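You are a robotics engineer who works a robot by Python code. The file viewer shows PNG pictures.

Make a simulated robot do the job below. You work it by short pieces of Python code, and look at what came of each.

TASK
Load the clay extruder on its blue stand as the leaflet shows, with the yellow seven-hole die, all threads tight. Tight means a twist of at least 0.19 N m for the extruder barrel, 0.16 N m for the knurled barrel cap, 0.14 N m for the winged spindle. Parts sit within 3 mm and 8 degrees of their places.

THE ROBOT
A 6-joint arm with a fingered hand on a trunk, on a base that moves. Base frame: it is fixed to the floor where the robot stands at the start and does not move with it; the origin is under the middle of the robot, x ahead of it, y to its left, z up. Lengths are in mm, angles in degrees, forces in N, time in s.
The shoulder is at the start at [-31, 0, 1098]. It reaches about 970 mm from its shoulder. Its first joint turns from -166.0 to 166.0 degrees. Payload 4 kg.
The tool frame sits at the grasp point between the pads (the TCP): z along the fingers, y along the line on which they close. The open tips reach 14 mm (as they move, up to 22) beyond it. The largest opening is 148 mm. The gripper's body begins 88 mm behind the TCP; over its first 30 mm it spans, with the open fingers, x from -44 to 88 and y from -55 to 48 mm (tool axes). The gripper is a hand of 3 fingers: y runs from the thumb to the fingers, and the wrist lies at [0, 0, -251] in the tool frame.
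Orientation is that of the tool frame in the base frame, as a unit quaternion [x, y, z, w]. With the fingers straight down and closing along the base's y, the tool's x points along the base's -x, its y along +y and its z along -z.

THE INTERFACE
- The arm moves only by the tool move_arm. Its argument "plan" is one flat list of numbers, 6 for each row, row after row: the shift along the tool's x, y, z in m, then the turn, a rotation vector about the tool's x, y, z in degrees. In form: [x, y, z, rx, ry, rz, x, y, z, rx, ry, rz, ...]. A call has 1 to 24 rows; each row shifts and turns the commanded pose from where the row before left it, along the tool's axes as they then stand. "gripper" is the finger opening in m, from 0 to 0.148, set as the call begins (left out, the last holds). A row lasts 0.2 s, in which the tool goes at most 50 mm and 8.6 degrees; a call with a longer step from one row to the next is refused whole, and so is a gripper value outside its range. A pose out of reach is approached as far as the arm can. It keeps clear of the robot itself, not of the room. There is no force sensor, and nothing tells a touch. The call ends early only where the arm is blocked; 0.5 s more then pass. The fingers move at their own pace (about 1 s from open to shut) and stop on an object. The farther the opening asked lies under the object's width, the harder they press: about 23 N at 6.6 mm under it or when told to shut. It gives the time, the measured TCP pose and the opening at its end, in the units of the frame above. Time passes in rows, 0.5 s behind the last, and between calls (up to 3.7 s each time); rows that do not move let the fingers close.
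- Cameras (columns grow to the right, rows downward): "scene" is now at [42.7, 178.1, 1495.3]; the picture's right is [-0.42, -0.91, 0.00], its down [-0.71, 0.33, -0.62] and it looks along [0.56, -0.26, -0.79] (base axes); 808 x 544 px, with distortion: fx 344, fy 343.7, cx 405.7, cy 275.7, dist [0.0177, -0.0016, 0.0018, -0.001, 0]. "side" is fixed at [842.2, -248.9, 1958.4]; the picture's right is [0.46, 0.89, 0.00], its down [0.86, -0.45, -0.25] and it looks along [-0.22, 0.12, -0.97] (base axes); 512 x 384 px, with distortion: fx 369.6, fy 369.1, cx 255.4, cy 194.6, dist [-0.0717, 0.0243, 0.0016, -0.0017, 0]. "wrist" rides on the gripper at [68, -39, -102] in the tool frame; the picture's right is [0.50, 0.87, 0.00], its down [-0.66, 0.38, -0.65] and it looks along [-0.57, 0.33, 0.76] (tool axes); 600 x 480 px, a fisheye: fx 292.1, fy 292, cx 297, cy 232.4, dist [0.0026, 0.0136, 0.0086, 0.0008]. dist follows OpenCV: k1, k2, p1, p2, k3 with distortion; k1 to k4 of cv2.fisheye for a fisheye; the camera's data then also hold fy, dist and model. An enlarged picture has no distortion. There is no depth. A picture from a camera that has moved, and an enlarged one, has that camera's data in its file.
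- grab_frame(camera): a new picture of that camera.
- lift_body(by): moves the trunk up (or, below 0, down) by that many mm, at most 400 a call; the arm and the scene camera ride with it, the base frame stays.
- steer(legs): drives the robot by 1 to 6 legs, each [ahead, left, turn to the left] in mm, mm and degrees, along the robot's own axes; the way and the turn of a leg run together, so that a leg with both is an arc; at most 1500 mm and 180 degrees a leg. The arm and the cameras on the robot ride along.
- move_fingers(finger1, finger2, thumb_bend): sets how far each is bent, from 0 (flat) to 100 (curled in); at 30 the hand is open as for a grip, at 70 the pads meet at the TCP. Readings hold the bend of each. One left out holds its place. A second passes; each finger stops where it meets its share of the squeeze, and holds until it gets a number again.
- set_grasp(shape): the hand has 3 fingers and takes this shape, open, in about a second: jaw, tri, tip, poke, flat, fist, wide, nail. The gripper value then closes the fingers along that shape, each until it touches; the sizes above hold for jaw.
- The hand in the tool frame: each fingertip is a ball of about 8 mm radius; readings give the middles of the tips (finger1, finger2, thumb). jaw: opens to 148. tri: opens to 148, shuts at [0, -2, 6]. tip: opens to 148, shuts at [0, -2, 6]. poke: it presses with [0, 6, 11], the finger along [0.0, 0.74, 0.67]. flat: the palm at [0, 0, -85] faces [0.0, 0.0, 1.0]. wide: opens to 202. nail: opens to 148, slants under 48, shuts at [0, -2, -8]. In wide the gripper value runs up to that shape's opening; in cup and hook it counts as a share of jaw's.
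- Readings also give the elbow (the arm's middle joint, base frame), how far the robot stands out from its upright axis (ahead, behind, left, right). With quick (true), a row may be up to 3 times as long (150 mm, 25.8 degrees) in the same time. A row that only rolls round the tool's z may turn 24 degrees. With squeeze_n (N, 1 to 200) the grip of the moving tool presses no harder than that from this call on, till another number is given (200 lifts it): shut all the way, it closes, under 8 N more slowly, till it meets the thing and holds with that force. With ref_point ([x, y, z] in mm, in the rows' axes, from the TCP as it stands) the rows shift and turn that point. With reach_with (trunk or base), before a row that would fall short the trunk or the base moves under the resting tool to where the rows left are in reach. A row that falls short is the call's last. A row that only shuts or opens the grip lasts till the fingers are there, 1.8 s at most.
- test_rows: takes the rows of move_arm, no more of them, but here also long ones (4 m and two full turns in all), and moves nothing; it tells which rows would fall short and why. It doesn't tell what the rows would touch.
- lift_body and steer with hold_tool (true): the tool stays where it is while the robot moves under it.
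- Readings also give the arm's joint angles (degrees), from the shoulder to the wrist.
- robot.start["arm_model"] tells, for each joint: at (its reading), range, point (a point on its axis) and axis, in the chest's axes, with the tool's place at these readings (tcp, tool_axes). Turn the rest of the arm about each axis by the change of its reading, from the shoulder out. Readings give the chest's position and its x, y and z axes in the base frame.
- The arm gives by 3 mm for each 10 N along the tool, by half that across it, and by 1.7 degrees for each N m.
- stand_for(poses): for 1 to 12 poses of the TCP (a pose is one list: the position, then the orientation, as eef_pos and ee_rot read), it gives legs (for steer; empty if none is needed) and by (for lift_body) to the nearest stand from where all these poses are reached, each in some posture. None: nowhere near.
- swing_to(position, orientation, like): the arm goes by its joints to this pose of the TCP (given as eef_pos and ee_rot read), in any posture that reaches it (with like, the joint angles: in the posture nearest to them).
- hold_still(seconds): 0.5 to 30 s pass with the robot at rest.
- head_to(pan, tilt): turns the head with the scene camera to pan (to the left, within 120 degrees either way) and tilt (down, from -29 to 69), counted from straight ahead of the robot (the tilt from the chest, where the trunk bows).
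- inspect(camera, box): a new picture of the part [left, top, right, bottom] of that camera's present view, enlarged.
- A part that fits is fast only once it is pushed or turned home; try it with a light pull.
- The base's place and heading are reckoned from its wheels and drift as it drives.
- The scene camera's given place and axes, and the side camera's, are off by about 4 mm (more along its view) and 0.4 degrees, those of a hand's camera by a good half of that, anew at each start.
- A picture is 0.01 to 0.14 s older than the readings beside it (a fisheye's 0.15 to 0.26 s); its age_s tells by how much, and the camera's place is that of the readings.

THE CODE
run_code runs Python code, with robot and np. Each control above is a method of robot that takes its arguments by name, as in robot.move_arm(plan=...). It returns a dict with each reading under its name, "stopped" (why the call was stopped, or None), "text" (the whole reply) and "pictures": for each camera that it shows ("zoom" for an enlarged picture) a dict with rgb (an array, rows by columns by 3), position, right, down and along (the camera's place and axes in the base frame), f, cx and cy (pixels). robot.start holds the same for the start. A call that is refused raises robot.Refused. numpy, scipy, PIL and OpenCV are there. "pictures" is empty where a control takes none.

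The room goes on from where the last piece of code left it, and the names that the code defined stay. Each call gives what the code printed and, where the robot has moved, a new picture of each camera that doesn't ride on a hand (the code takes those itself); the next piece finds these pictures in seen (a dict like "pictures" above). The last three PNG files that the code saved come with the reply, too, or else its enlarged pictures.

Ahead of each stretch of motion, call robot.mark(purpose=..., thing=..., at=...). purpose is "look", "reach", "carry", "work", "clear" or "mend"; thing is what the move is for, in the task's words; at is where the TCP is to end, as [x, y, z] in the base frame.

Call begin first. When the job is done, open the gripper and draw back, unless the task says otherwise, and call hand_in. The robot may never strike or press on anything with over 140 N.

Request:
begin()

```text
The code runs in /workdir/runs/start0.
time: 0.0
eef_pos: [293.2, -183.2, 1030.5]
ee_rot: [-0.001, 1.0, 0.0, 0.0]
finger_gap: 147.9
shape: jaw
bend: [30.0, 30.0, 30.0]
fingertips: [[71.0, 40.1, 6.0], [-70.7, 40.9, 6.0], [-0.1, -82.5, 6.2]]
joint angles: [32.0, -1.5, 0.0, 122.4, 6.0, 51.7, -125.4]
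elbow: [50.8, -15.1, 1464.8]
trunk travel left (down, up): [-250.0, 67.0]
robot x, y, heading: [0.5, -1.1, -0.2]
stands out: [376.0, 293.0, 355.0, 274.0]
chest position: [-60.2, 0.6, 1102.5]
chest axes: [[0.988, 0.0, -0.1541], [0.0, 1.0, 0.0], [0.1541, 0.0, 0.988]]
head pan, tilt: [-24.8, 52.0]
at 0 s; pictures: scene, side
```

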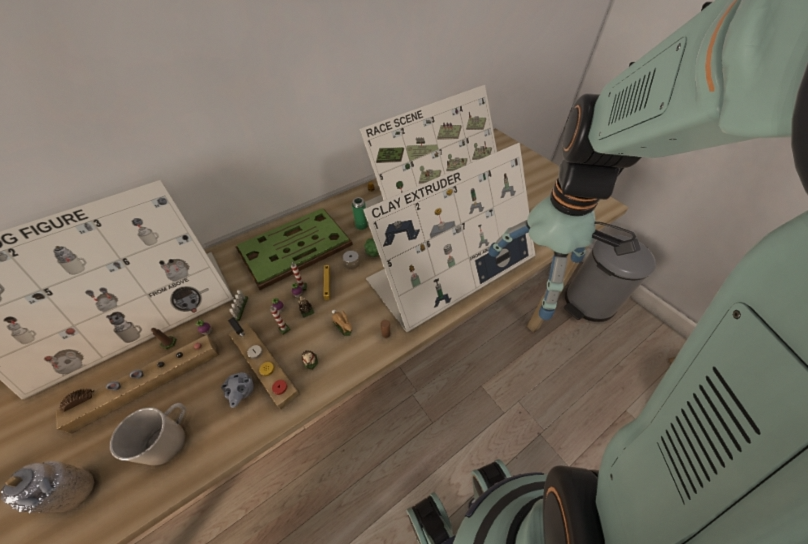

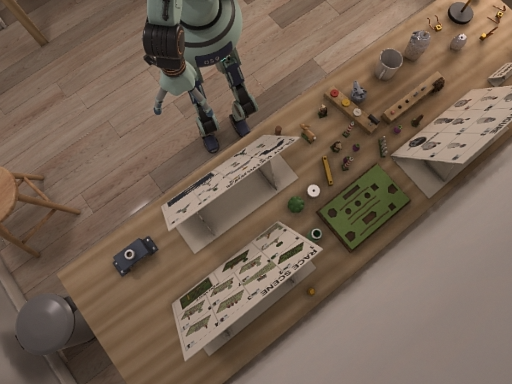

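```python
print(robot.start.keys())
for k,v in robot.start.items():
    if k not in('pictures','text'): print(k,v)
for c,p in robot.start['pictures'].items():
    print(c,{k:(v if k!='rgb' else v.shape) for k,v in p.items()})
r=robot.inspect(camera='scene',box=[360,135,540,335])
print(r['text'])
r=robot.inspect(camera='scene',box=[220,180,400,420])
r=robot.inspect(camera='side',box=[265,80,405,250])
```

```text
dict_keys(['stopped', 'text', 'time', 'eef_pos', 'ee_rot', 'finger_gap', 'shape', 'bend', 'fingertips', 'joint angles', 'elbow', 'trunk travel left (down, up)', 'robot x, y, heading', 'stands out', 'chest position', 'chest axes', 'head pan, tilt', 'pictures', 'arm_model'])
stopped None
time 0.0
eef_pos [293.2, -183.2, 1030.5]
ee_rot [-0.001, 1.0, 0.0, 0.0]
finger_gap 147.9
shape jaw
bend [30.0, 30.0, 30.0]
fingertips [[71.0, 40.1, 6.0], [-70.7, 40.9, 6.0], [-0.1, -82.5, 6.2]]
joint angles [32.0, -1.5, 0.0, 122.4, 6.0, 51.7, -125.4]
elbow [50.8, -15.1, 1464.8]
trunk travel left (down, up) [-250.0, 67.0]
robot x, y, heading [0.5, -1.1, -0.2]
stands out [376.0, 293.0, 355.0, 274.0]
chest position [-60.2, 0.6, 1102.5]
chest axes [[0.988, 0.0, -0.1541], [0.0, 1.0, 0.0], [0.1541, 0.0, 0.988]]
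head pan, tilt [-24.8, 52.0]
arm_model {'at': [32.02, -1.45, 0.0, 122.37, 5.98, 51.69, -125.42], 'range': [[-164.0, 164.0], [-84.0, 118.0], [0.0, 0.0], [2.0, 147.0], [-164.0, 164.0], [-115.0, 115.0], [-172.0, 172.0]], 'point': [[30.0, 0.0, -167.5], [30.0, 0.0, 0.0], [27.6, 1.5, 112.3], [54.2, -15.1, 375.2], [151.2, -75.8, 351.0], [322.1, -182.7, 230.3], [332.9, -182.7, 161.1]], 'axis': [[0.0, 0.0, -1.0], [0.5302, 0.8479, 0.0], [0.0, 0.0, 0.0], [0.5302, 0.8479, 0.0], [0.7274, -0.4548, -0.5138], [0.5727, 0.8149, 0.0894], [0.1543, -0.0001, -0.988]], 'slides': [False, False, False, False, False, False, False], 'tcp': [360.8, -182.7, -17.4], 'tool_axes': [[-0.988, 0.0, -0.1543], [0.0001, 1.0, -0.0001], [0.1543, -0.0001, -0.988]]}
scene {'position': array([  42.7,  178.1, 1495.3]), 'right': array([-0.4197, -0.9077,  0.    ]), 'down': array([-0.7149,  0.3306, -0.6161]), 'along': array([ 0.5592, -0.2586, -0.7876]), 'f': 344.0, 'cx': 405.7, 'cy': 275.7, 'fy': 343.7, 'dist': array([ 0.0177, -0.0016,  0.0018, -0.001 ,  0.    ]), 'model': 'radial', 'age_s': 0.116, 'rgb': (544, 808, 3)}
wrist {'position': array([ 223.9, -222. , 1132. ]), 'right': array([-0.5  ,  0.866,  0.   ]), 'down': array([0.6545, 0.3778, 0.6549]), 'along': array([ 0.5672,  0.3274, -0.7557]), 'f': 292.1, 'cx': 297.0, 'cy': 232.4, 'fy': 292.0, 'dist': array([0.0026, 0.0136, 0.0086, 0.0008]), 'model': 'fisheye', 'age_s': 0.244, 'rgb': (480, 600, 3)}
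side {'position': array([ 842.2, -248.9, 1958.4]), 'right': array([0.4609, 0.8875, 0.    ]), 'down': array([ 0.8592, -0.4462, -0.2504]), 'along': array([-0.2222,  0.1154, -0.9681]), 'f': 369.6, 'cx': 255.4, 'cy': 194.6, 'fy': 369.1, 'dist': array([-0.0717,  0.0243,  0.0016, -0.0017,  0.    ]), 'model': 'radial', 'age_s': 0.1, 'rgb': (384, 512, 3)}
2.73 times; it has an f, cx and cy of its own
at 0 s; pictures: 002_zoom.png, 003_zoom.png, 004_zoom.png
```

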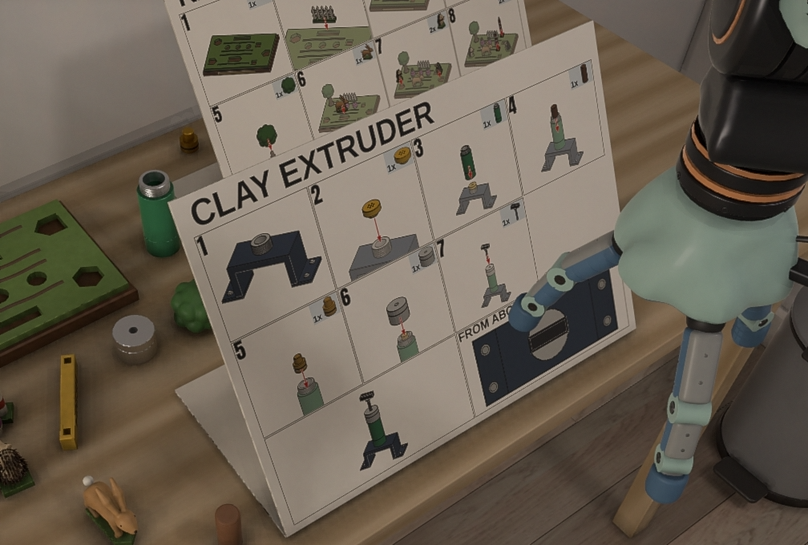

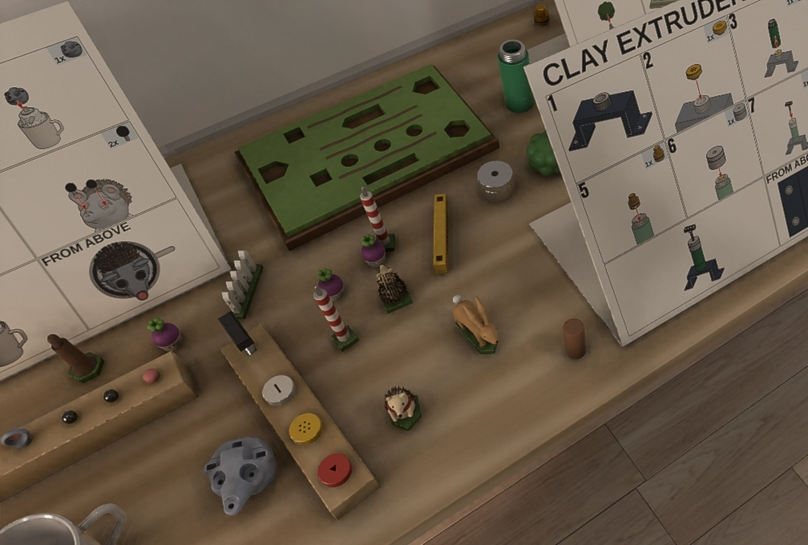

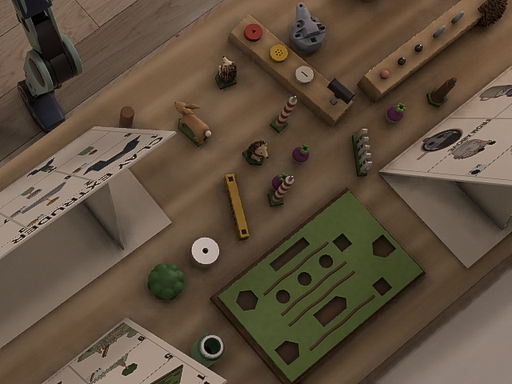

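```python
from PIL import Image
import cv2
def save(p,name,scale=1):
    im=Image.fromarray(p['rgb'] if isinstance(p,dict) else p)
    if scale!=1: im=im.resize((int(im.width*scale),int(im.height*scale)),Image.LANCZOS)
    im.save(name)
r=robot.inspect(camera='scene',box=[410,165,490,235]); save(r['pictures']['zoom'],'a.png',1.5); print(r['text'])
r=robot.inspect(camera='scene',box=[450,150,530,220]); save(r['pictures']['zoom'],'b.png',1.5)
r=robot.inspect(camera='scene',box=[385,215,505,300]); save(r['pictures']['zoom'],'c.png',1.5)
```

```text
7.78 times; it has an f, cx and cy of its own
at 0 s; pictures: a.png, b.png, c.png
```

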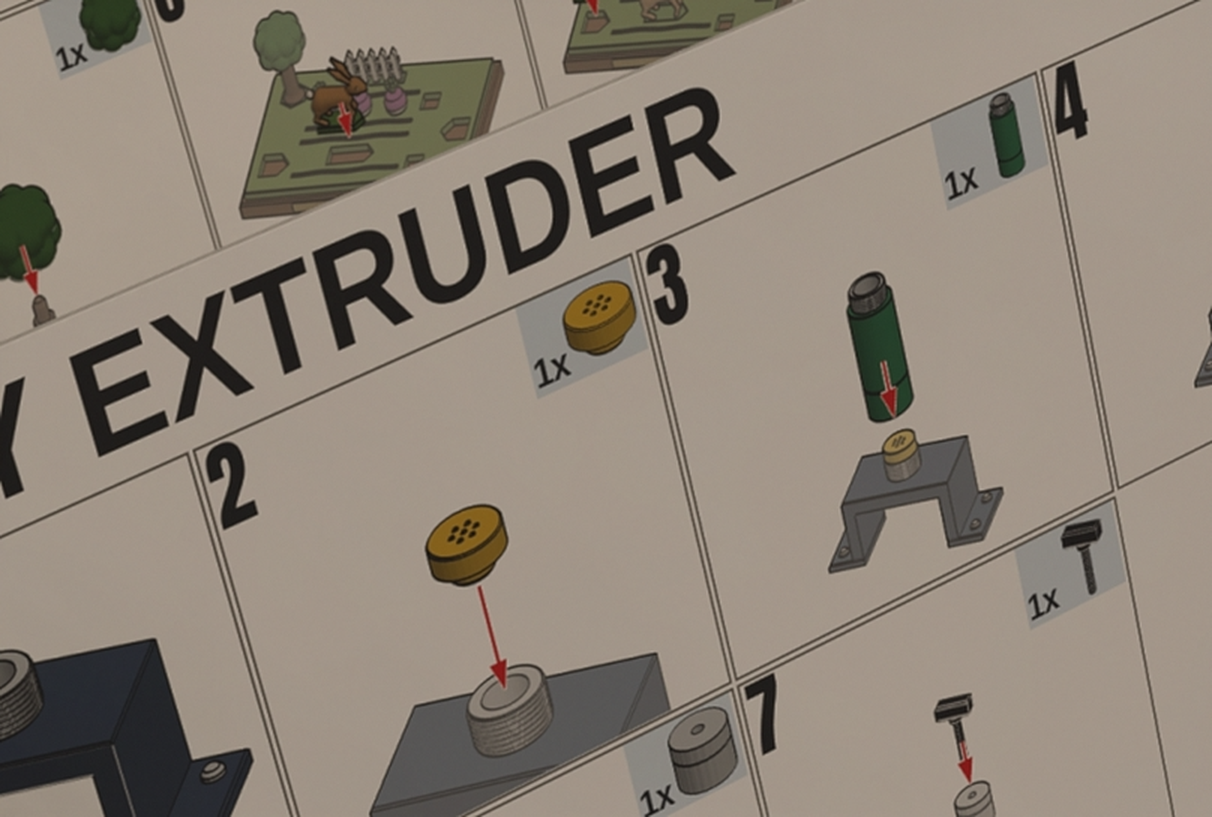

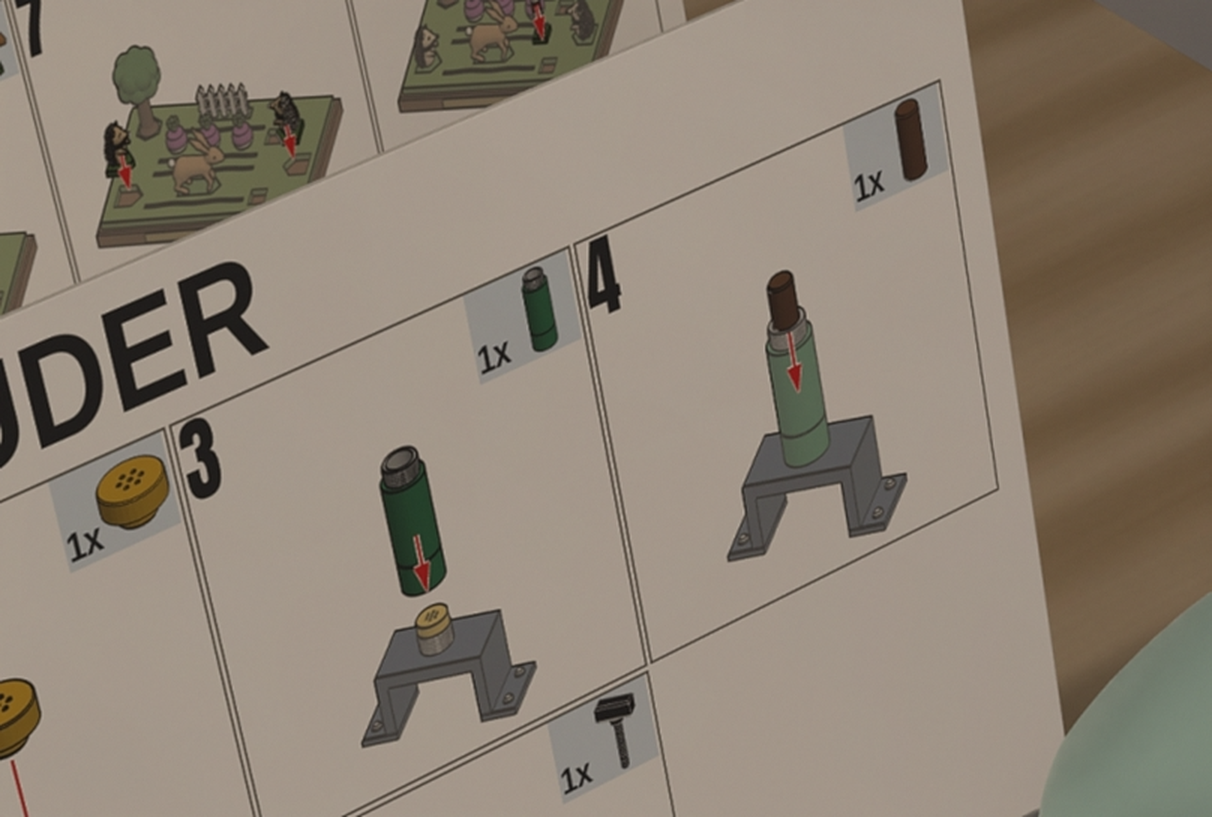

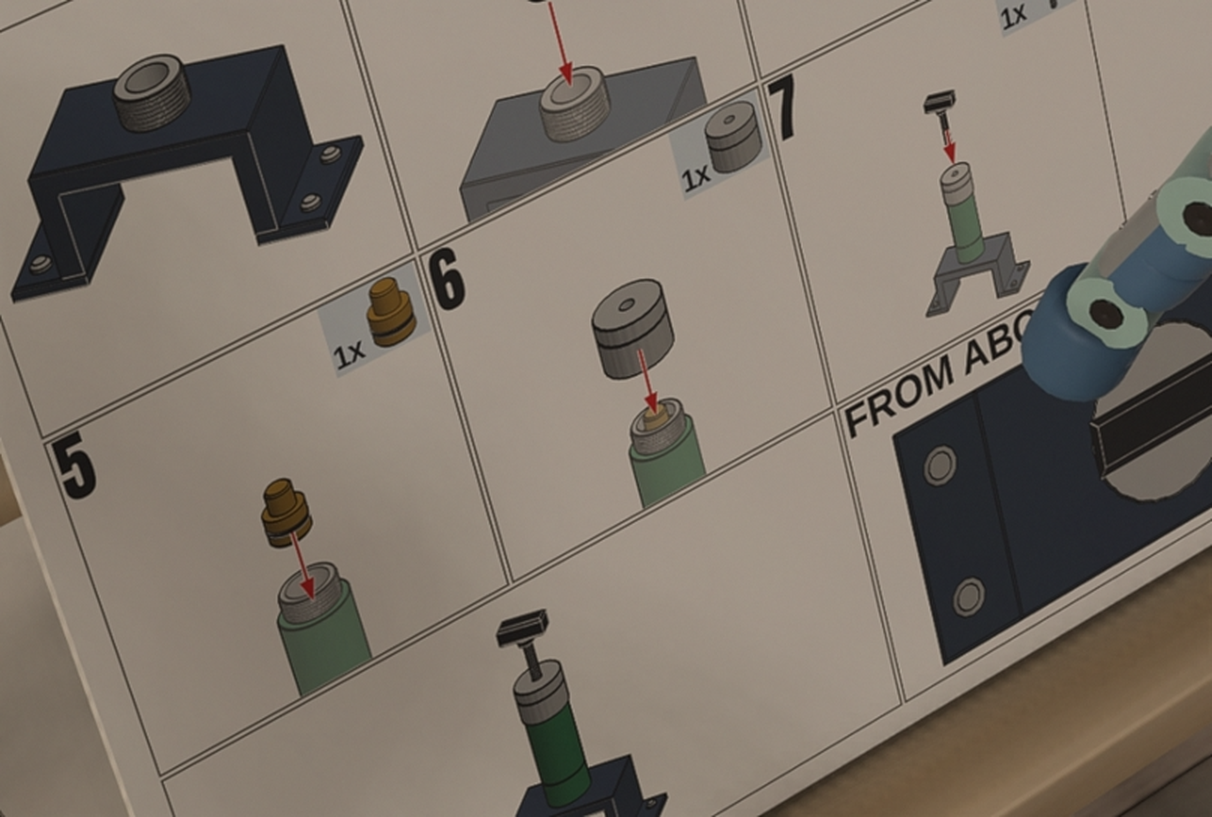

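```python
Z={}
def zoom(name,cam,box,scale=1.5,sv=True):
    r=robot.inspect(camera=cam,box=box); p=r['pictures']['zoom']; Z[name]=p
    if sv: save(p,name+'.png',scale)
    print(name,p['rgb'].shape,p['f'],p['cx'],p['cy'],p['position'],p['along'])
    return p
zoom('side_stand','side',[100,228,172,282],2)
zoom('side_block','side',[315,78,395,138],2)
zoom('scene_block','scene',[215,310,335,410],1.5)
print(Z['side_stand'].keys())
```

```text
side_stand (384, 512, 3) 2567.5 1093.1 -232.1 [ 842.2 -248.9 1958.4] [-0.2222  0.1154 -0.9681]
side_block (384, 512, 3) 2282.1 -368.7 735.6 [ 842.2 -248.9 1958.4] [-0.2222  0.1154 -0.9681]
scene_block (545, 808, 3) 1880.4 1113.4 -185.3 [  42.7  178.1 1495.3] [ 0.5592 -0.2586 -0.7876]
dict_keys(['position', 'right', 'down', 'along', 'f', 'cx', 'cy', 'age_s', 'rgb'])
at 0 s; pictures: side_stand.png, side_block.png, scene_block.png
```

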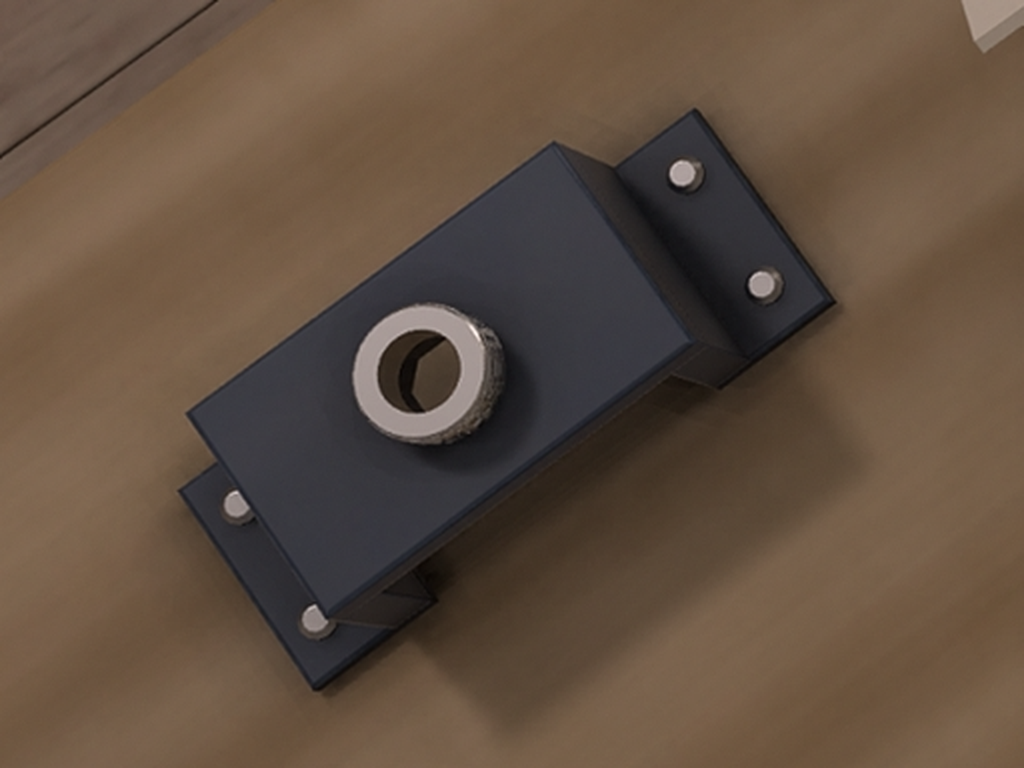

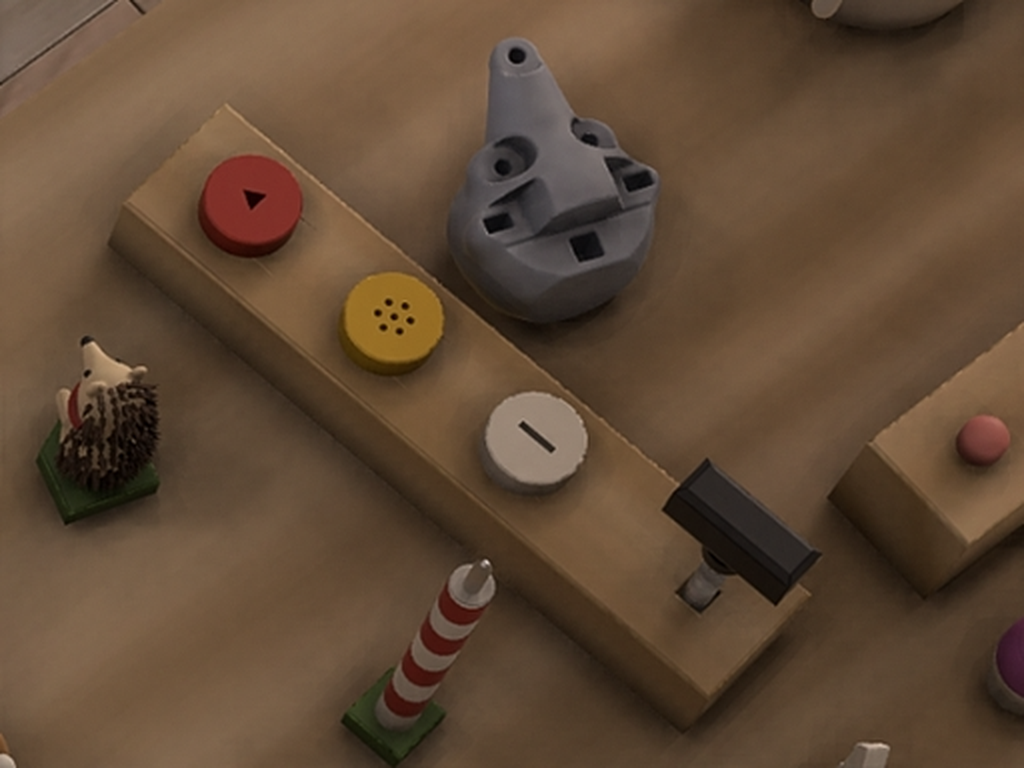

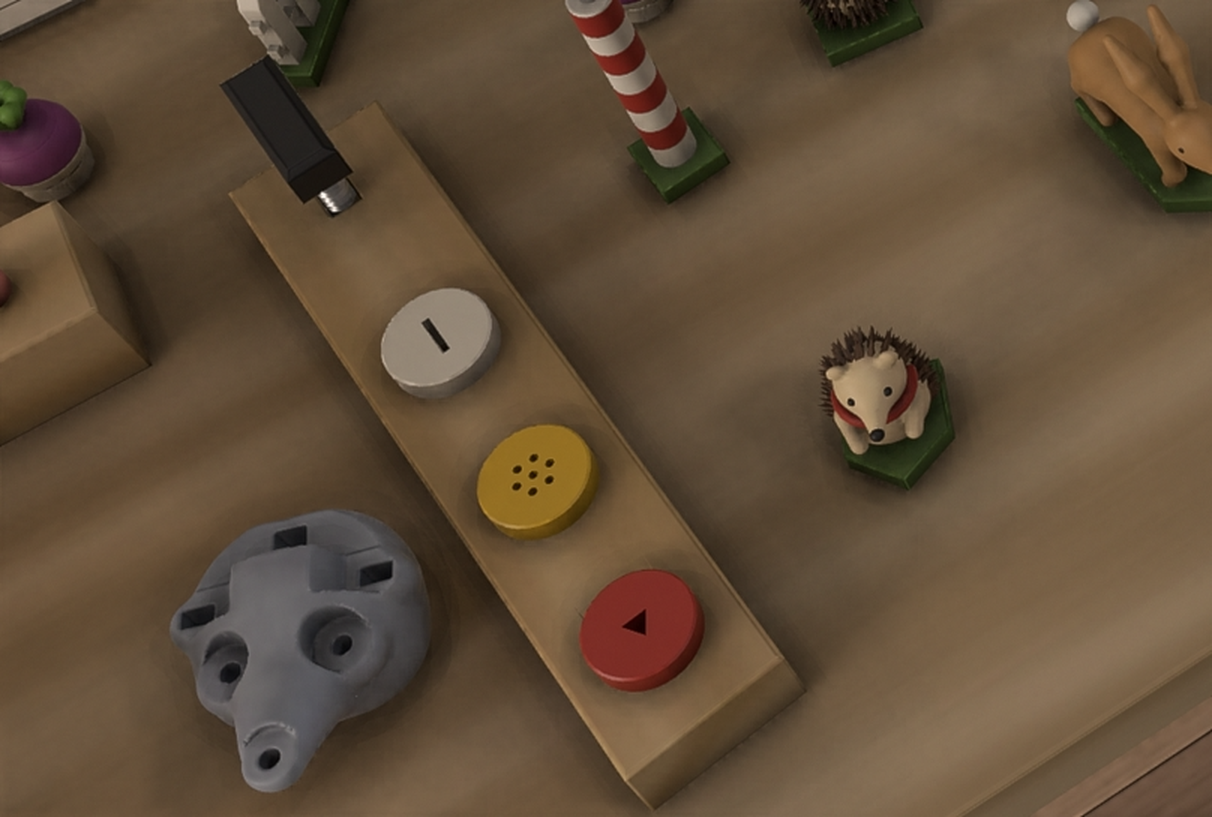

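```python
zoom('side_bar','side',[280,175,344,247],2)
zoom('scene_bar','scene',[330,175,390,275],1.5)
zoom('side_pis','side',[285,272,337,311],2)
```

```text
side_bar (384, 512, 3) 1957.6 -45.5 104.5 [ 842.2 -248.9 1958.4] [-0.2222  0.1154 -0.9681]
scene_bar (545, 808, 3) 1874.3 652.4 549.0 [  42.7  178.1 1495.3] [ 0.5592 -0.2586 -0.7876]
side_pis (384, 512, 3) 3553.1 -283.8 -747.5 [ 842.2 -248.9 1958.4] [-0.2222  0.1154 -0.9681]
at 0 s; pictures: side_bar.png, scene_bar.png, side_pis.png
```

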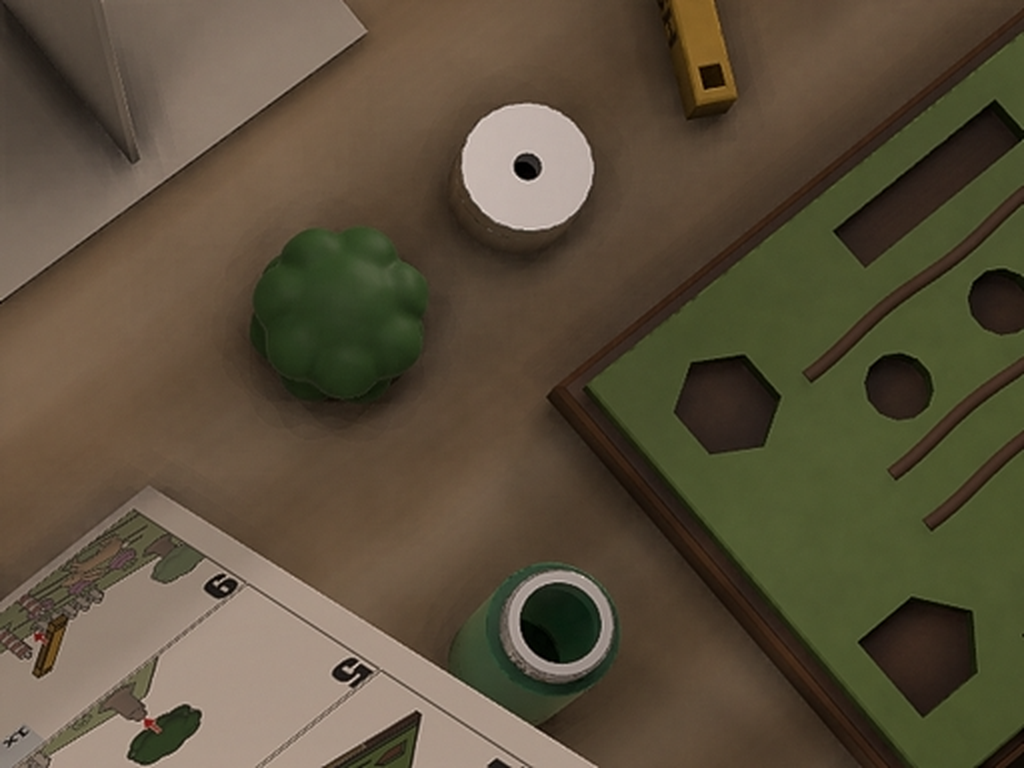

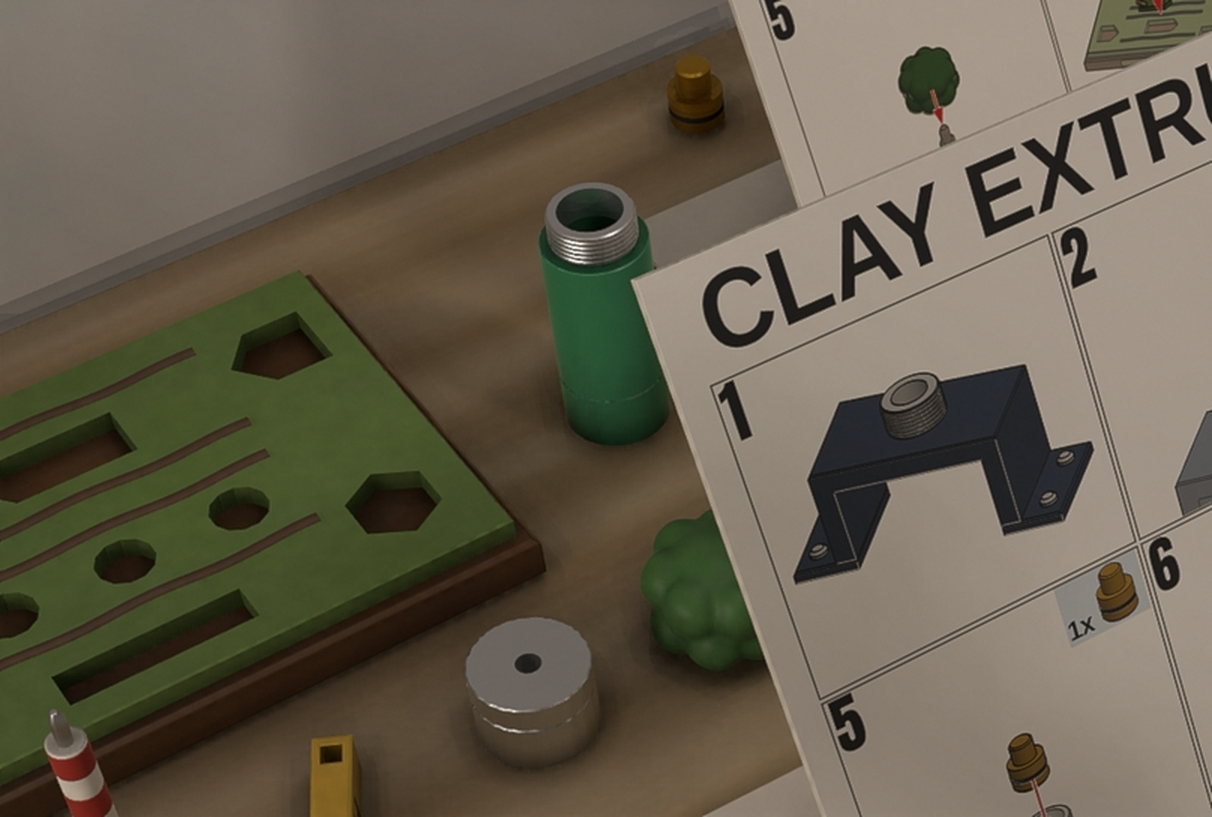

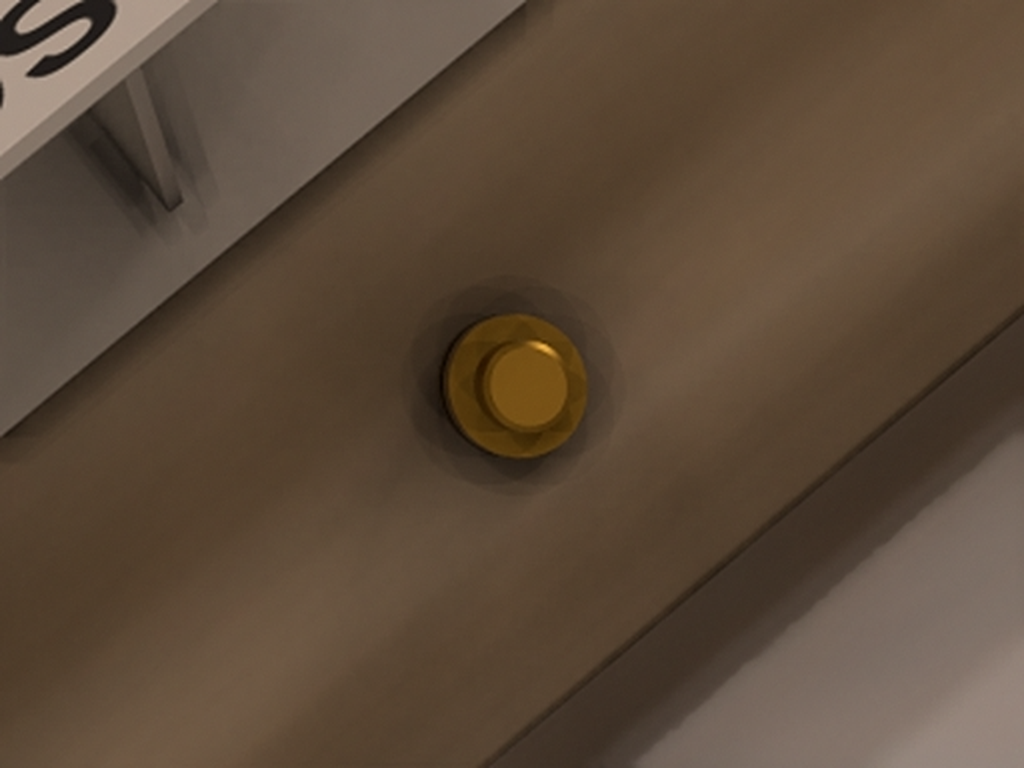

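```python
zoom('side_clay','side',[255,112,315,157],2)
zoom('scene_clay','scene',[355,305,425,352],1.5)
zoom('scene_pis','scene',[335,172,405,222],1.5)
```

```text
side_clay (384, 512, 3) 3111.5 4.9 701.3 [ 842.2 -248.9 1958.4] [-0.2222  0.1154 -0.9681]
scene_clay (545, 808, 3) 3972.7 585.1 -336.6 [  42.7  178.1 1495.3] [ 0.5592 -0.2586 -0.7876]
scene_pis (545, 808, 3) 3748.5 792.2 1130.7 [  42.7  178.1 1495.3] [ 0.5592 -0.2586 -0.7876]
at 0 s; pictures: side_clay.png, scene_clay.png, scene_pis.png
```

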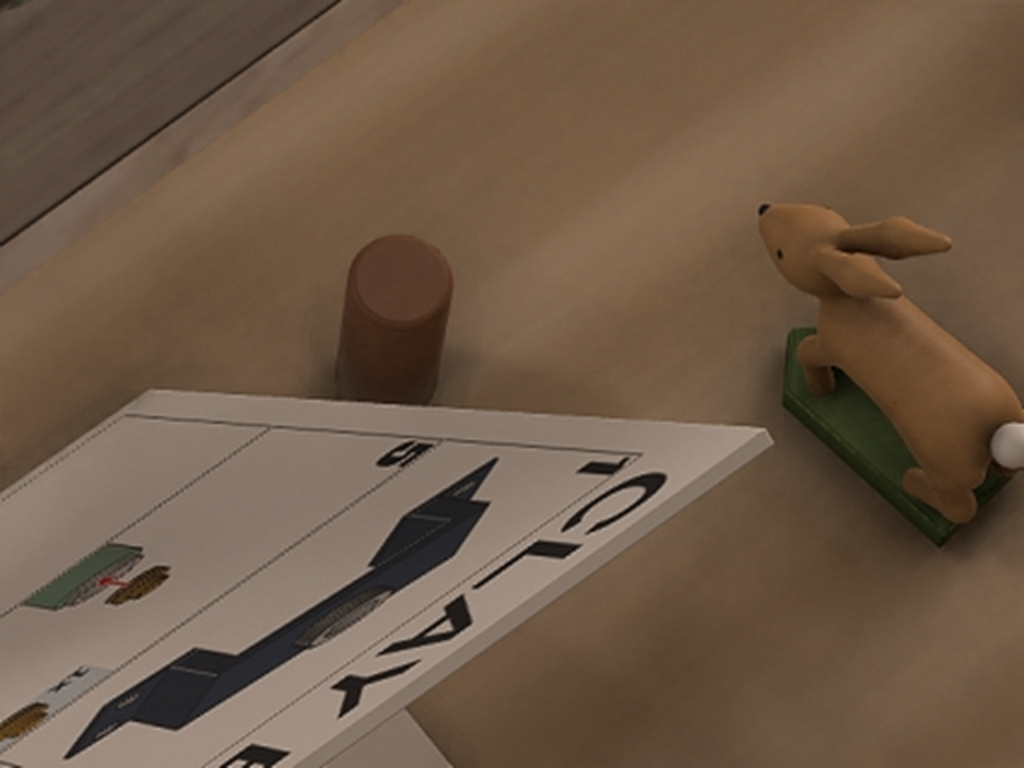

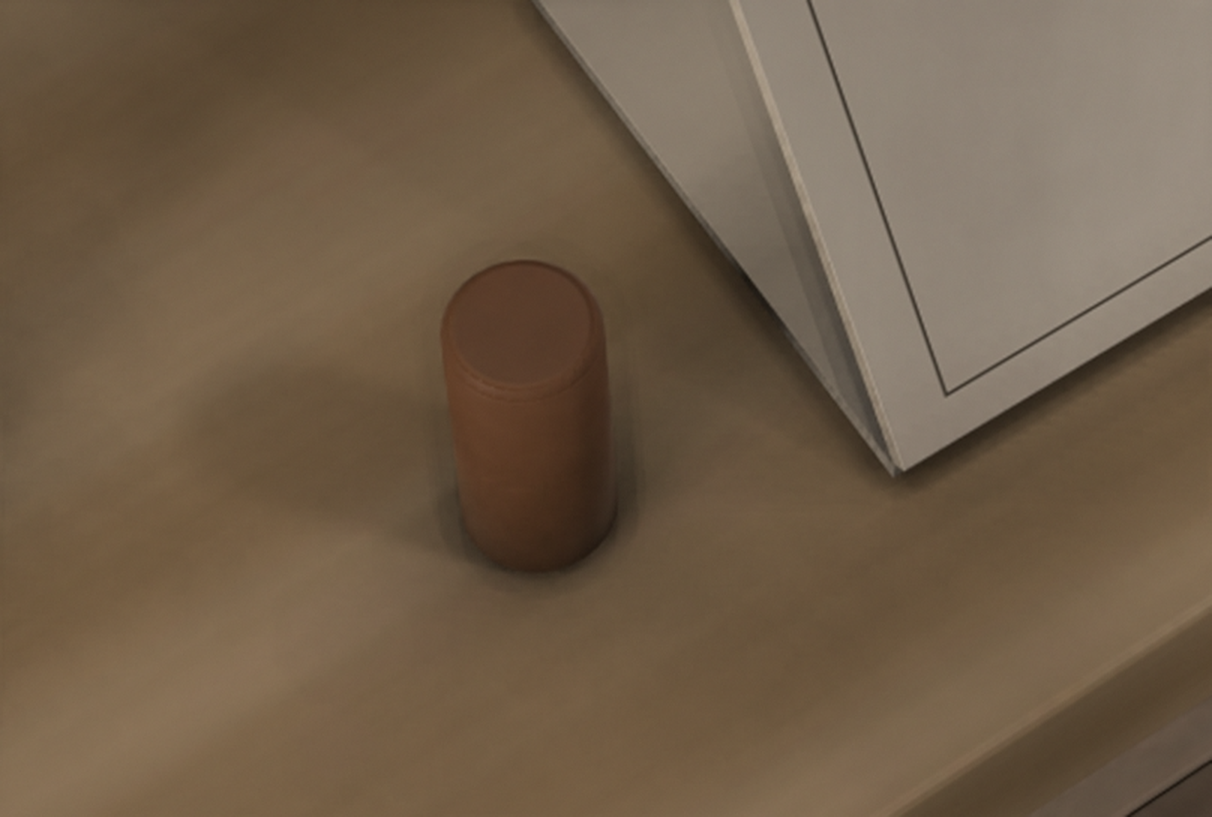

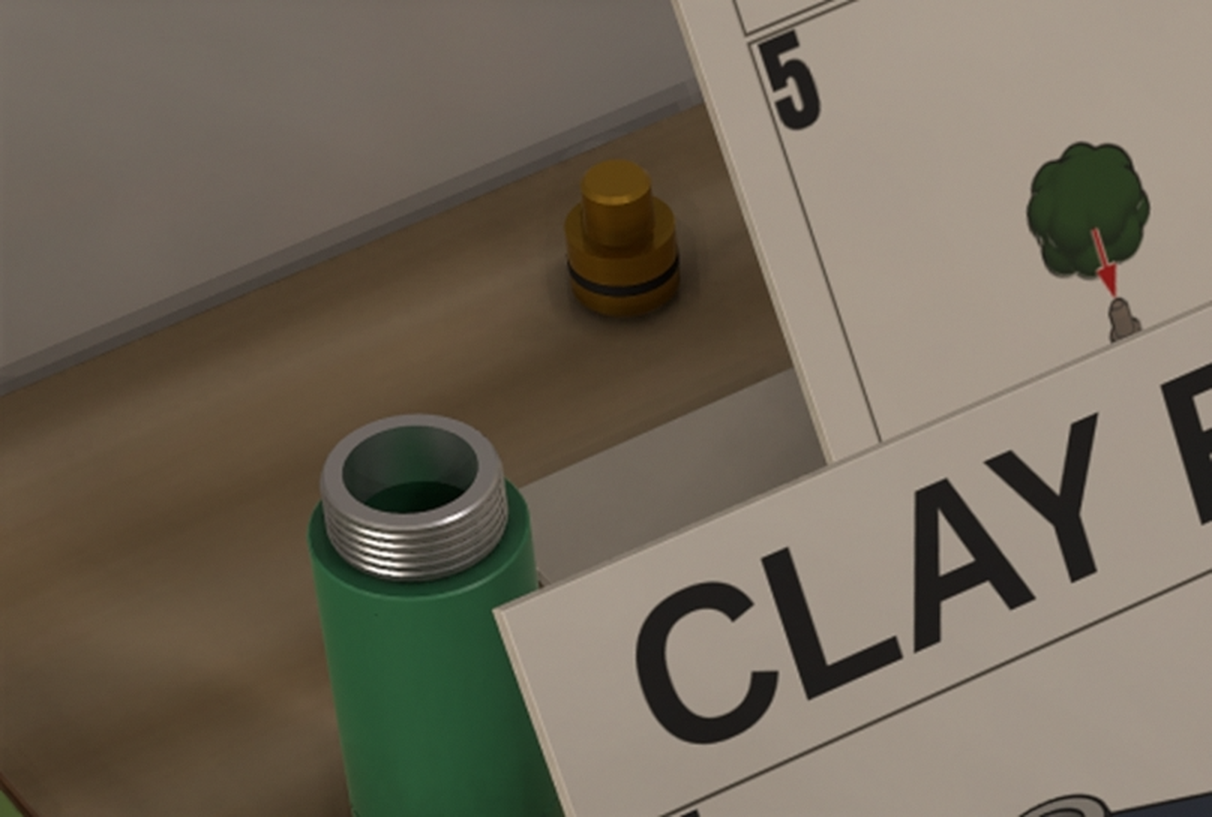

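```python
from scipy.spatial.transform import Rotation as Rot
from scipy.optimize import least_squares
np.set_printoptions(precision=2,suppress=True,linewidth=150)
def ray(p,u,v,s=1):
    # u,v in an image scaled by s
    u=(u+0.5)/s-0.5; v=(v+0.5)/s-0.5
    fy=p.get('fy',p['f'])
    if 'dist' in p and p.get('model') in('radial','fisheye'):
        K=np.array([[p['f'],0,p['cx']],[0,fy,p['cy']],[0,0,1]])
        if p['model']=='fisheye':
            x=(u-p['cx'])/p['f']; y=(v-p['cy'])/fy; td=np.hypot(x,y); k=p['dist']; t=td
            for i in range(20):
                t=td/(1+k[0]*t**2+k[1]*t**4+k[2]*t**6+k[3]*t**8)
            c=np.array([np.sin(t)*x/max(td,1e-9),np.sin(t)*y/max(td,1e-9),np.cos(t)])
        else:
            x,y=cv2.undistortPoints(np.array([[[u,v]]],float),K,np.array(p['dist'],float))[0,0]; c=np.array([x,y,1])
    else: c=np.array([(u-p['cx'])/p['f'],(v-p['cy'])/fy,1])
    d=c[0]*np.array(p['right'])+c[1]*np.array(p['down'])+c[2]*np.array(p['along'])
    return np.array(p['position'],float),d/np.linalg.norm(d)
def proj(p,X,s=1):
    X=np.atleast_2d(X).astype(float)-p['position']
    c=np.stack([X@p['right'],X@p['down'],X@p['along']],1); fy=p.get('fy',p['f'])
    if p.get('model')=='fisheye':
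        r=np.hypot(c[:,0],c[:,1]); t=np.arctan2(r,c[:,2]); k=p['dist']
        td=t*(1+k[0]*t**2+k[1]*t**4+k[2]*t**6+k[3]*t**8); x=c[:,0]/r*td; y=c[:,1]/r*td
    else:
        x=c[:,0]/c[:,2]; y=c[:,1]/c[:,2]
        if p.get('model')=='radial':
            k1,k2,p1,p2,k3=p['dist']; r2=x*x+y*y; g=1+k1*r2+k2*r2**2+k3*r2**3
            x,y=x*g+2*p1*x*y+p2*(r2+2*x*x), y*g+p1*(r2+2*y*y)+2*p2*x*y
    uv=np.stack([x*p['f']+p['cx'],y*fy+p['cy']],1)
    return (uv+0.5)*s-0.5
def tri(*rays):
    A=np.zeros((3,3));b=np.zeros(3)
    for o,d in rays:
        M=np.eye(3)-np.outer(d,d);A+=M;b+=M@o
    X=np.linalg.solve(A,b)
    return X,[round(float(np.linalg.norm(np.cross(X-o,d))),2) for o,d in rays]
def atz(r,z):
    o,d=r; return o+d*(z-o[2])/d[2]
S=robot.start['pictures']
def T(n,a,ua,b,ub):
    sa=2 if a.startswith('side') else 1.5; sb=2 if b.startswith('side') else 1.5
    X,e=tri(ray(Z[a],*ua,sa),ray(Z[b],*ub,sb)); print(n,X,e); return X
T('die','side_block',(394,317),'scene_block',(533,475))
T('red','side_block',(254,198),'scene_block',(636,623))
T('white','side_block',(537,437),'scene_block',(434,335))
T('blk top corner','side_block',(226,104),'scene_block',(627,778))
T('blk top corner2','side_block',(126,205),'scene_block',(783,658))
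T('blk bot corner2','side_block',(108,243),'scene_block',(805,691))
T('blk top corner3','side_block',(707,696),'scene_block',(378,101))
T('blk top corner4','side_block',(810,594),'scene_block',(230,194))
T('sp hole','side_block',(698,593),'scene_block',(340,198))
T('wing a','side_block',(708,459),'scene_block',(304,203))
T('wing top','side_block',(745,527),'scene_block',(283,119))
T('cap','side_bar',(527,166),'scene_bar',(528,663))
T('barrel','side_bar',(560,622),'scene_pis',(411,470))
T('piston','side_pis',(528,385),'scene_pis',(616,181))
T('clay','side_clay',(401,279),'scene_clay',(522,323))
T('board corner','side_bar',(548,398),'scene_bar',(545,571))
T('leaf top left','side_clay',(768,431),'scene_pis',(497,610))
def T0(n,a,b):
    X,e=tri(ray(S['side'],*a),ray(S['scene'],*b)); print(n,X,e); return X
T0('leaf TR',(162,207),(520,144))
T0('leaf BL',(271,135),(406,331))
T0('race TL',(323,250),(360,115))
T0('race TR',(185,360),(485,86))
T0('table corner',(58,273),(627,210))
```

```text
die [429.45 319.14 810.84] [0.4, 0.4]
red [379.86 303.39 811.03] [0.29, 0.29]
white [479.23 335.1  811.34] [0.32, 0.32]
blk top corner [347.06 315.35 802.36] [0.55, 0.55]
blk top corner2 [360.91 274.52 800.94] [0.83, 0.83]
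blk bot corner2 [360.03 274.14 779.09] [0.43, 0.43]
blk top corner3 [564.46 339.31 803.18] [0.84, 0.84]
blk top corner4 [551.64 381.09 802.63] [0.62, 0.62]
sp hole [537.29 353.63 803.12] [0.63, 0.63]
wing a [514.66 355.23 839.83] [2.79, 2.79]
wing top [537.83 353.07 844.9 ] [0.62, 0.62]
cap [652.23  59.33 809.23] [1.77, 1.77]
barrel [781.14 -15.47 872.59] [2.38, 2.38]
piston [ 925.65 -102.32  806.07] [3.13, 3.13]
clay [414.47  58.21 827.27] [1.54, 1.54]
board corner [714.56  35.53 781.79] [2.17, 2.17]
leaf top left [ 546.78   37.65 1046.04] [1.43, 1.43]
leaf TR [ 567.88 -353.89 1075.94] [9.27, 9.27]
leaf BL [404.2   24.33 786.21] [12.92, 12.92]
race TL [ 834.65  -65.18 1078.22] [1.23, 1.23]
race TR [ 906.59 -471.34 1043.49] [4.67, 4.67]
table corner [ 505.27 -791.06  771.79] [4.55, 4.55]
at 0 s; pictures: none, as the robot has not moved
```

```python
p=Z['side_stand']
for n,uv in dict(f1=(695,110),f2=(834,301),f3=(179,489),f4=(316,688)).items(): print(n,atz(ray(p,*uv,2),784))
for zt in (830,835,840,845,850):
    c=[atz(ray(p,*uv,2),zt) for uv in [(555,143),(694,342),(327,616),(187,413)]]
    print(zt,np.mean(c,0),np.linalg.norm(c[0]-c[1]),np.linalg.norm(c[1]-c[2]), atz(ray(p,419,371,2),zt+12))
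print(np.mean([atz(ray(p,*uv,2),784) for uv in [(695,110),(834,301),(179,489),(316,688)]],0))
for uv in [(58,273),(128,383),(483,0),(224,383),(511,148),(200,180)]: print('table',uv,atz(ray(S['side'],*uv),780))
for uv in [(406,331),(535,256)]: print('leaf bottom',atz(ray(S['scene'],*uv),780))
print(atz(ray(Z['scene_clay'],900,473,1.5),780))
for uv in [(298,178),(195,252),(170,228)]: print('leaf base',atz(ray(S['side'],*uv),780))
for uv in [(322,274),(211,354)]: print('race base',atz(ray(S['side'],*uv),780))
save(S['wrist'],'w.png',1.5)
zoom('side_a','side',[140,110,350,260],2)
zoom('side_b','side',[150,210,360,370],2)
```

```text
f1 [ 535.54 -475.59  784.  ]
f2 [ 590.28 -464.81  784.  ]
f3 [ 560.92 -612.81  784.  ]
f4 [ 615.86 -602.04  784.  ]
830 [ 575.9  -538.82  830.  ] 55.08467886679984 94.95099778169418 [ 575.28 -539.56  842.  ]
835 [ 577.08 -537.54  835.  ] 54.84059574527006 94.5302648953875 [ 576.47 -538.26  847.  ]
840 [ 578.26 -536.25  840.  ] 54.5965126237406 94.10953200908072 [ 577.67 -536.96  852.  ]
845 [ 579.44 -534.97  845.  ] 54.35242950221094 93.68879912277404 [ 578.86 -535.66  857.  ]
850 [ 580.62 -533.68  850.  ] 54.10834638068139 93.26806623646732 [ 580.06 -534.35  862.  ]
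[ 575.65 -538.81  784.  ]
table (58, 273) [ 510.98 -783.49  780.  ]
table (128, 383) [ 910.26 -709.28  780.  ]
table (483, 0) [ 275.02 1077.37  780.  ]
table (224, 383) [1039.19 -455.04  780.  ]
table (511, 148) [836.1  772.26 780.  ]
table (200, 180) [ 441.98 -249.    780.  ]
leaf bottom [400.88  11.67 780.  ]
leaf bottom [ 463.72 -409.96  780.  ]
[397.14  10.9  780.  ]
leaf base [586.39  44.21 780.  ]
leaf base [ 650.56 -365.27  780.  ]
leaf base [ 543.59 -404.36  780.  ]
race base [896.51 -41.55 780.  ]
race base [ 948.47 -453.48  780.  ]
side_a (384, 512, 3) 892.2 281.1 215.7 [ 842.2 -248.9 1958.4] [-0.22  0.12 -0.97]
side_b (384, 512, 3) 867.8 256.1 -36.4 [ 842.2 -248.9 1958.4] [-0.22  0.12 -0.97]
at 0 s; pictures: w.png, side_a.png, side_b.png
```

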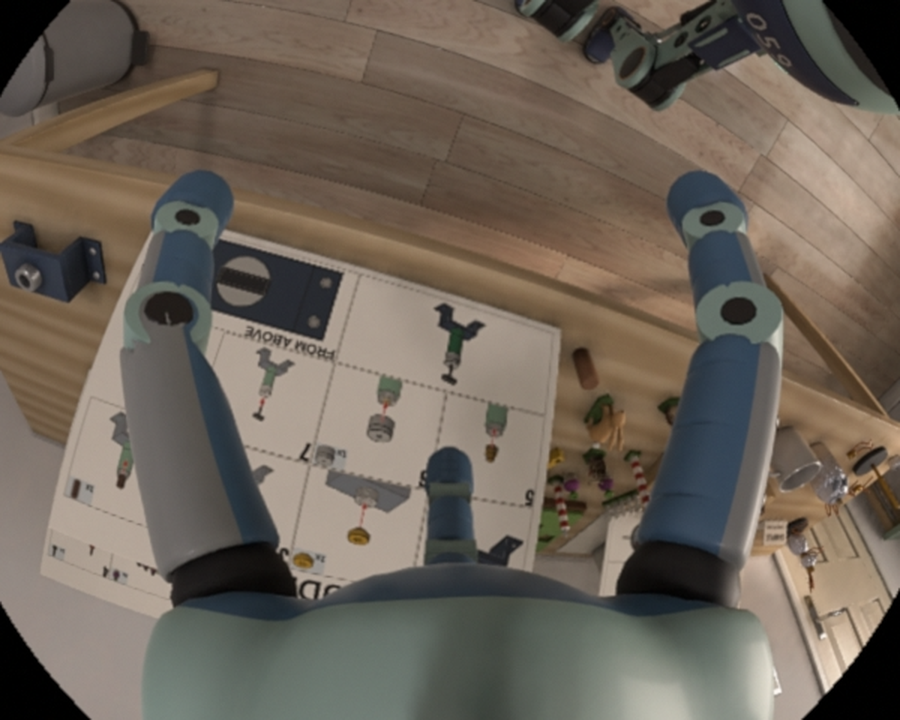

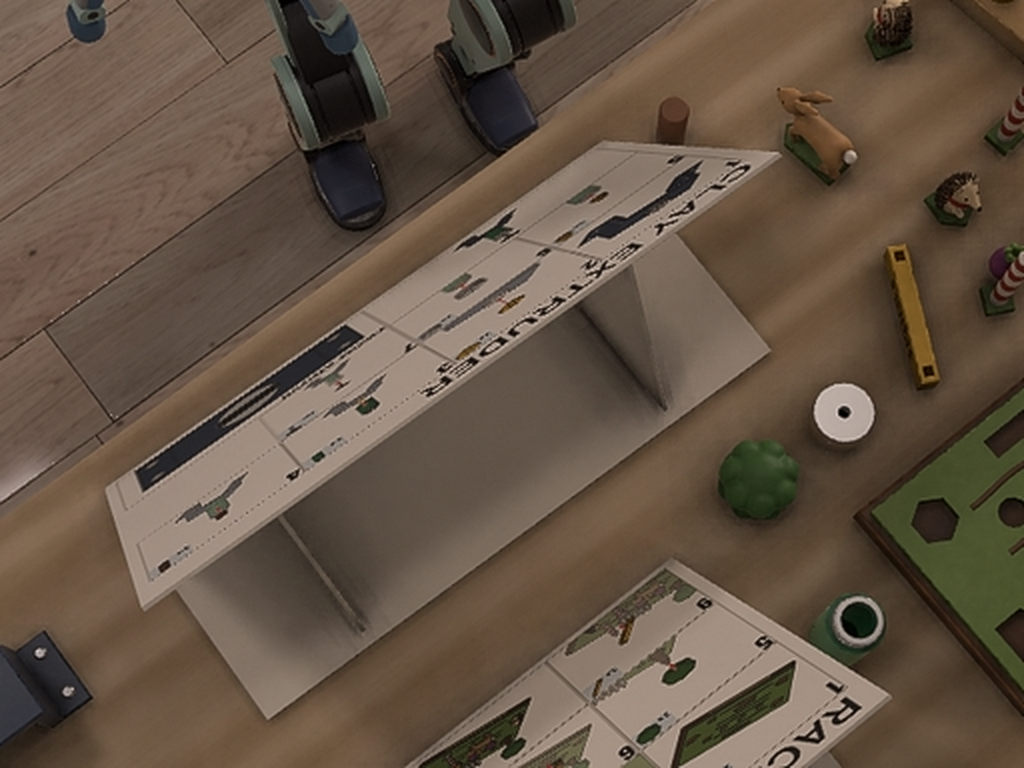

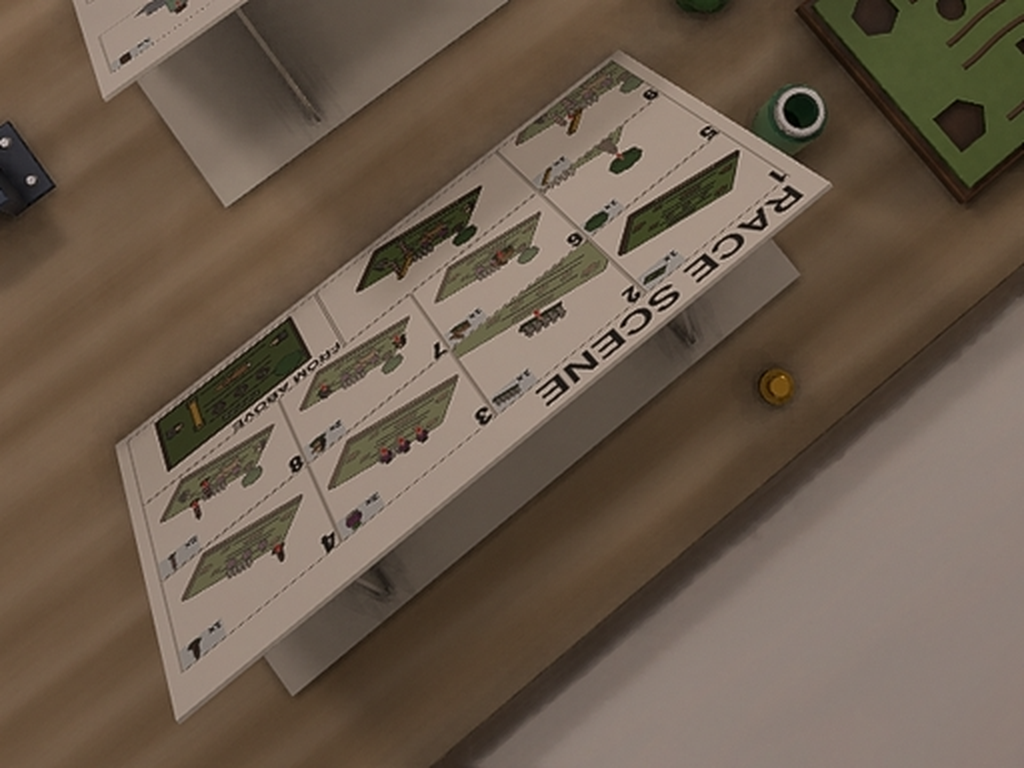

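```python
zoom('side_r','side',[110,0,310,160],2)
a=Z['side_a'];b=Z['side_b']
zoom('scene_l','scene',[340,70,560,220],1.5)
zoom('scene_w','scene',[150,0,650,300],1.5)
```

```text
side_r (384, 512, 3) 854.3 363.6 464.1 [ 842.2 -248.9 1958.4] [-0.22  0.12 -0.97]
scene_l (545, 808, 3) 1253.6 242.9 747.9 [  42.7  178.1 1495.3] [ 0.56 -0.26 -0.79]
scene_w (545, 808, 3) 561.0 412.2 449.4 [  42.7  178.1 1495.3] [ 0.56 -0.26 -0.79]
at 0 s; pictures: side_r.png, scene_l.png, scene_w.png
```

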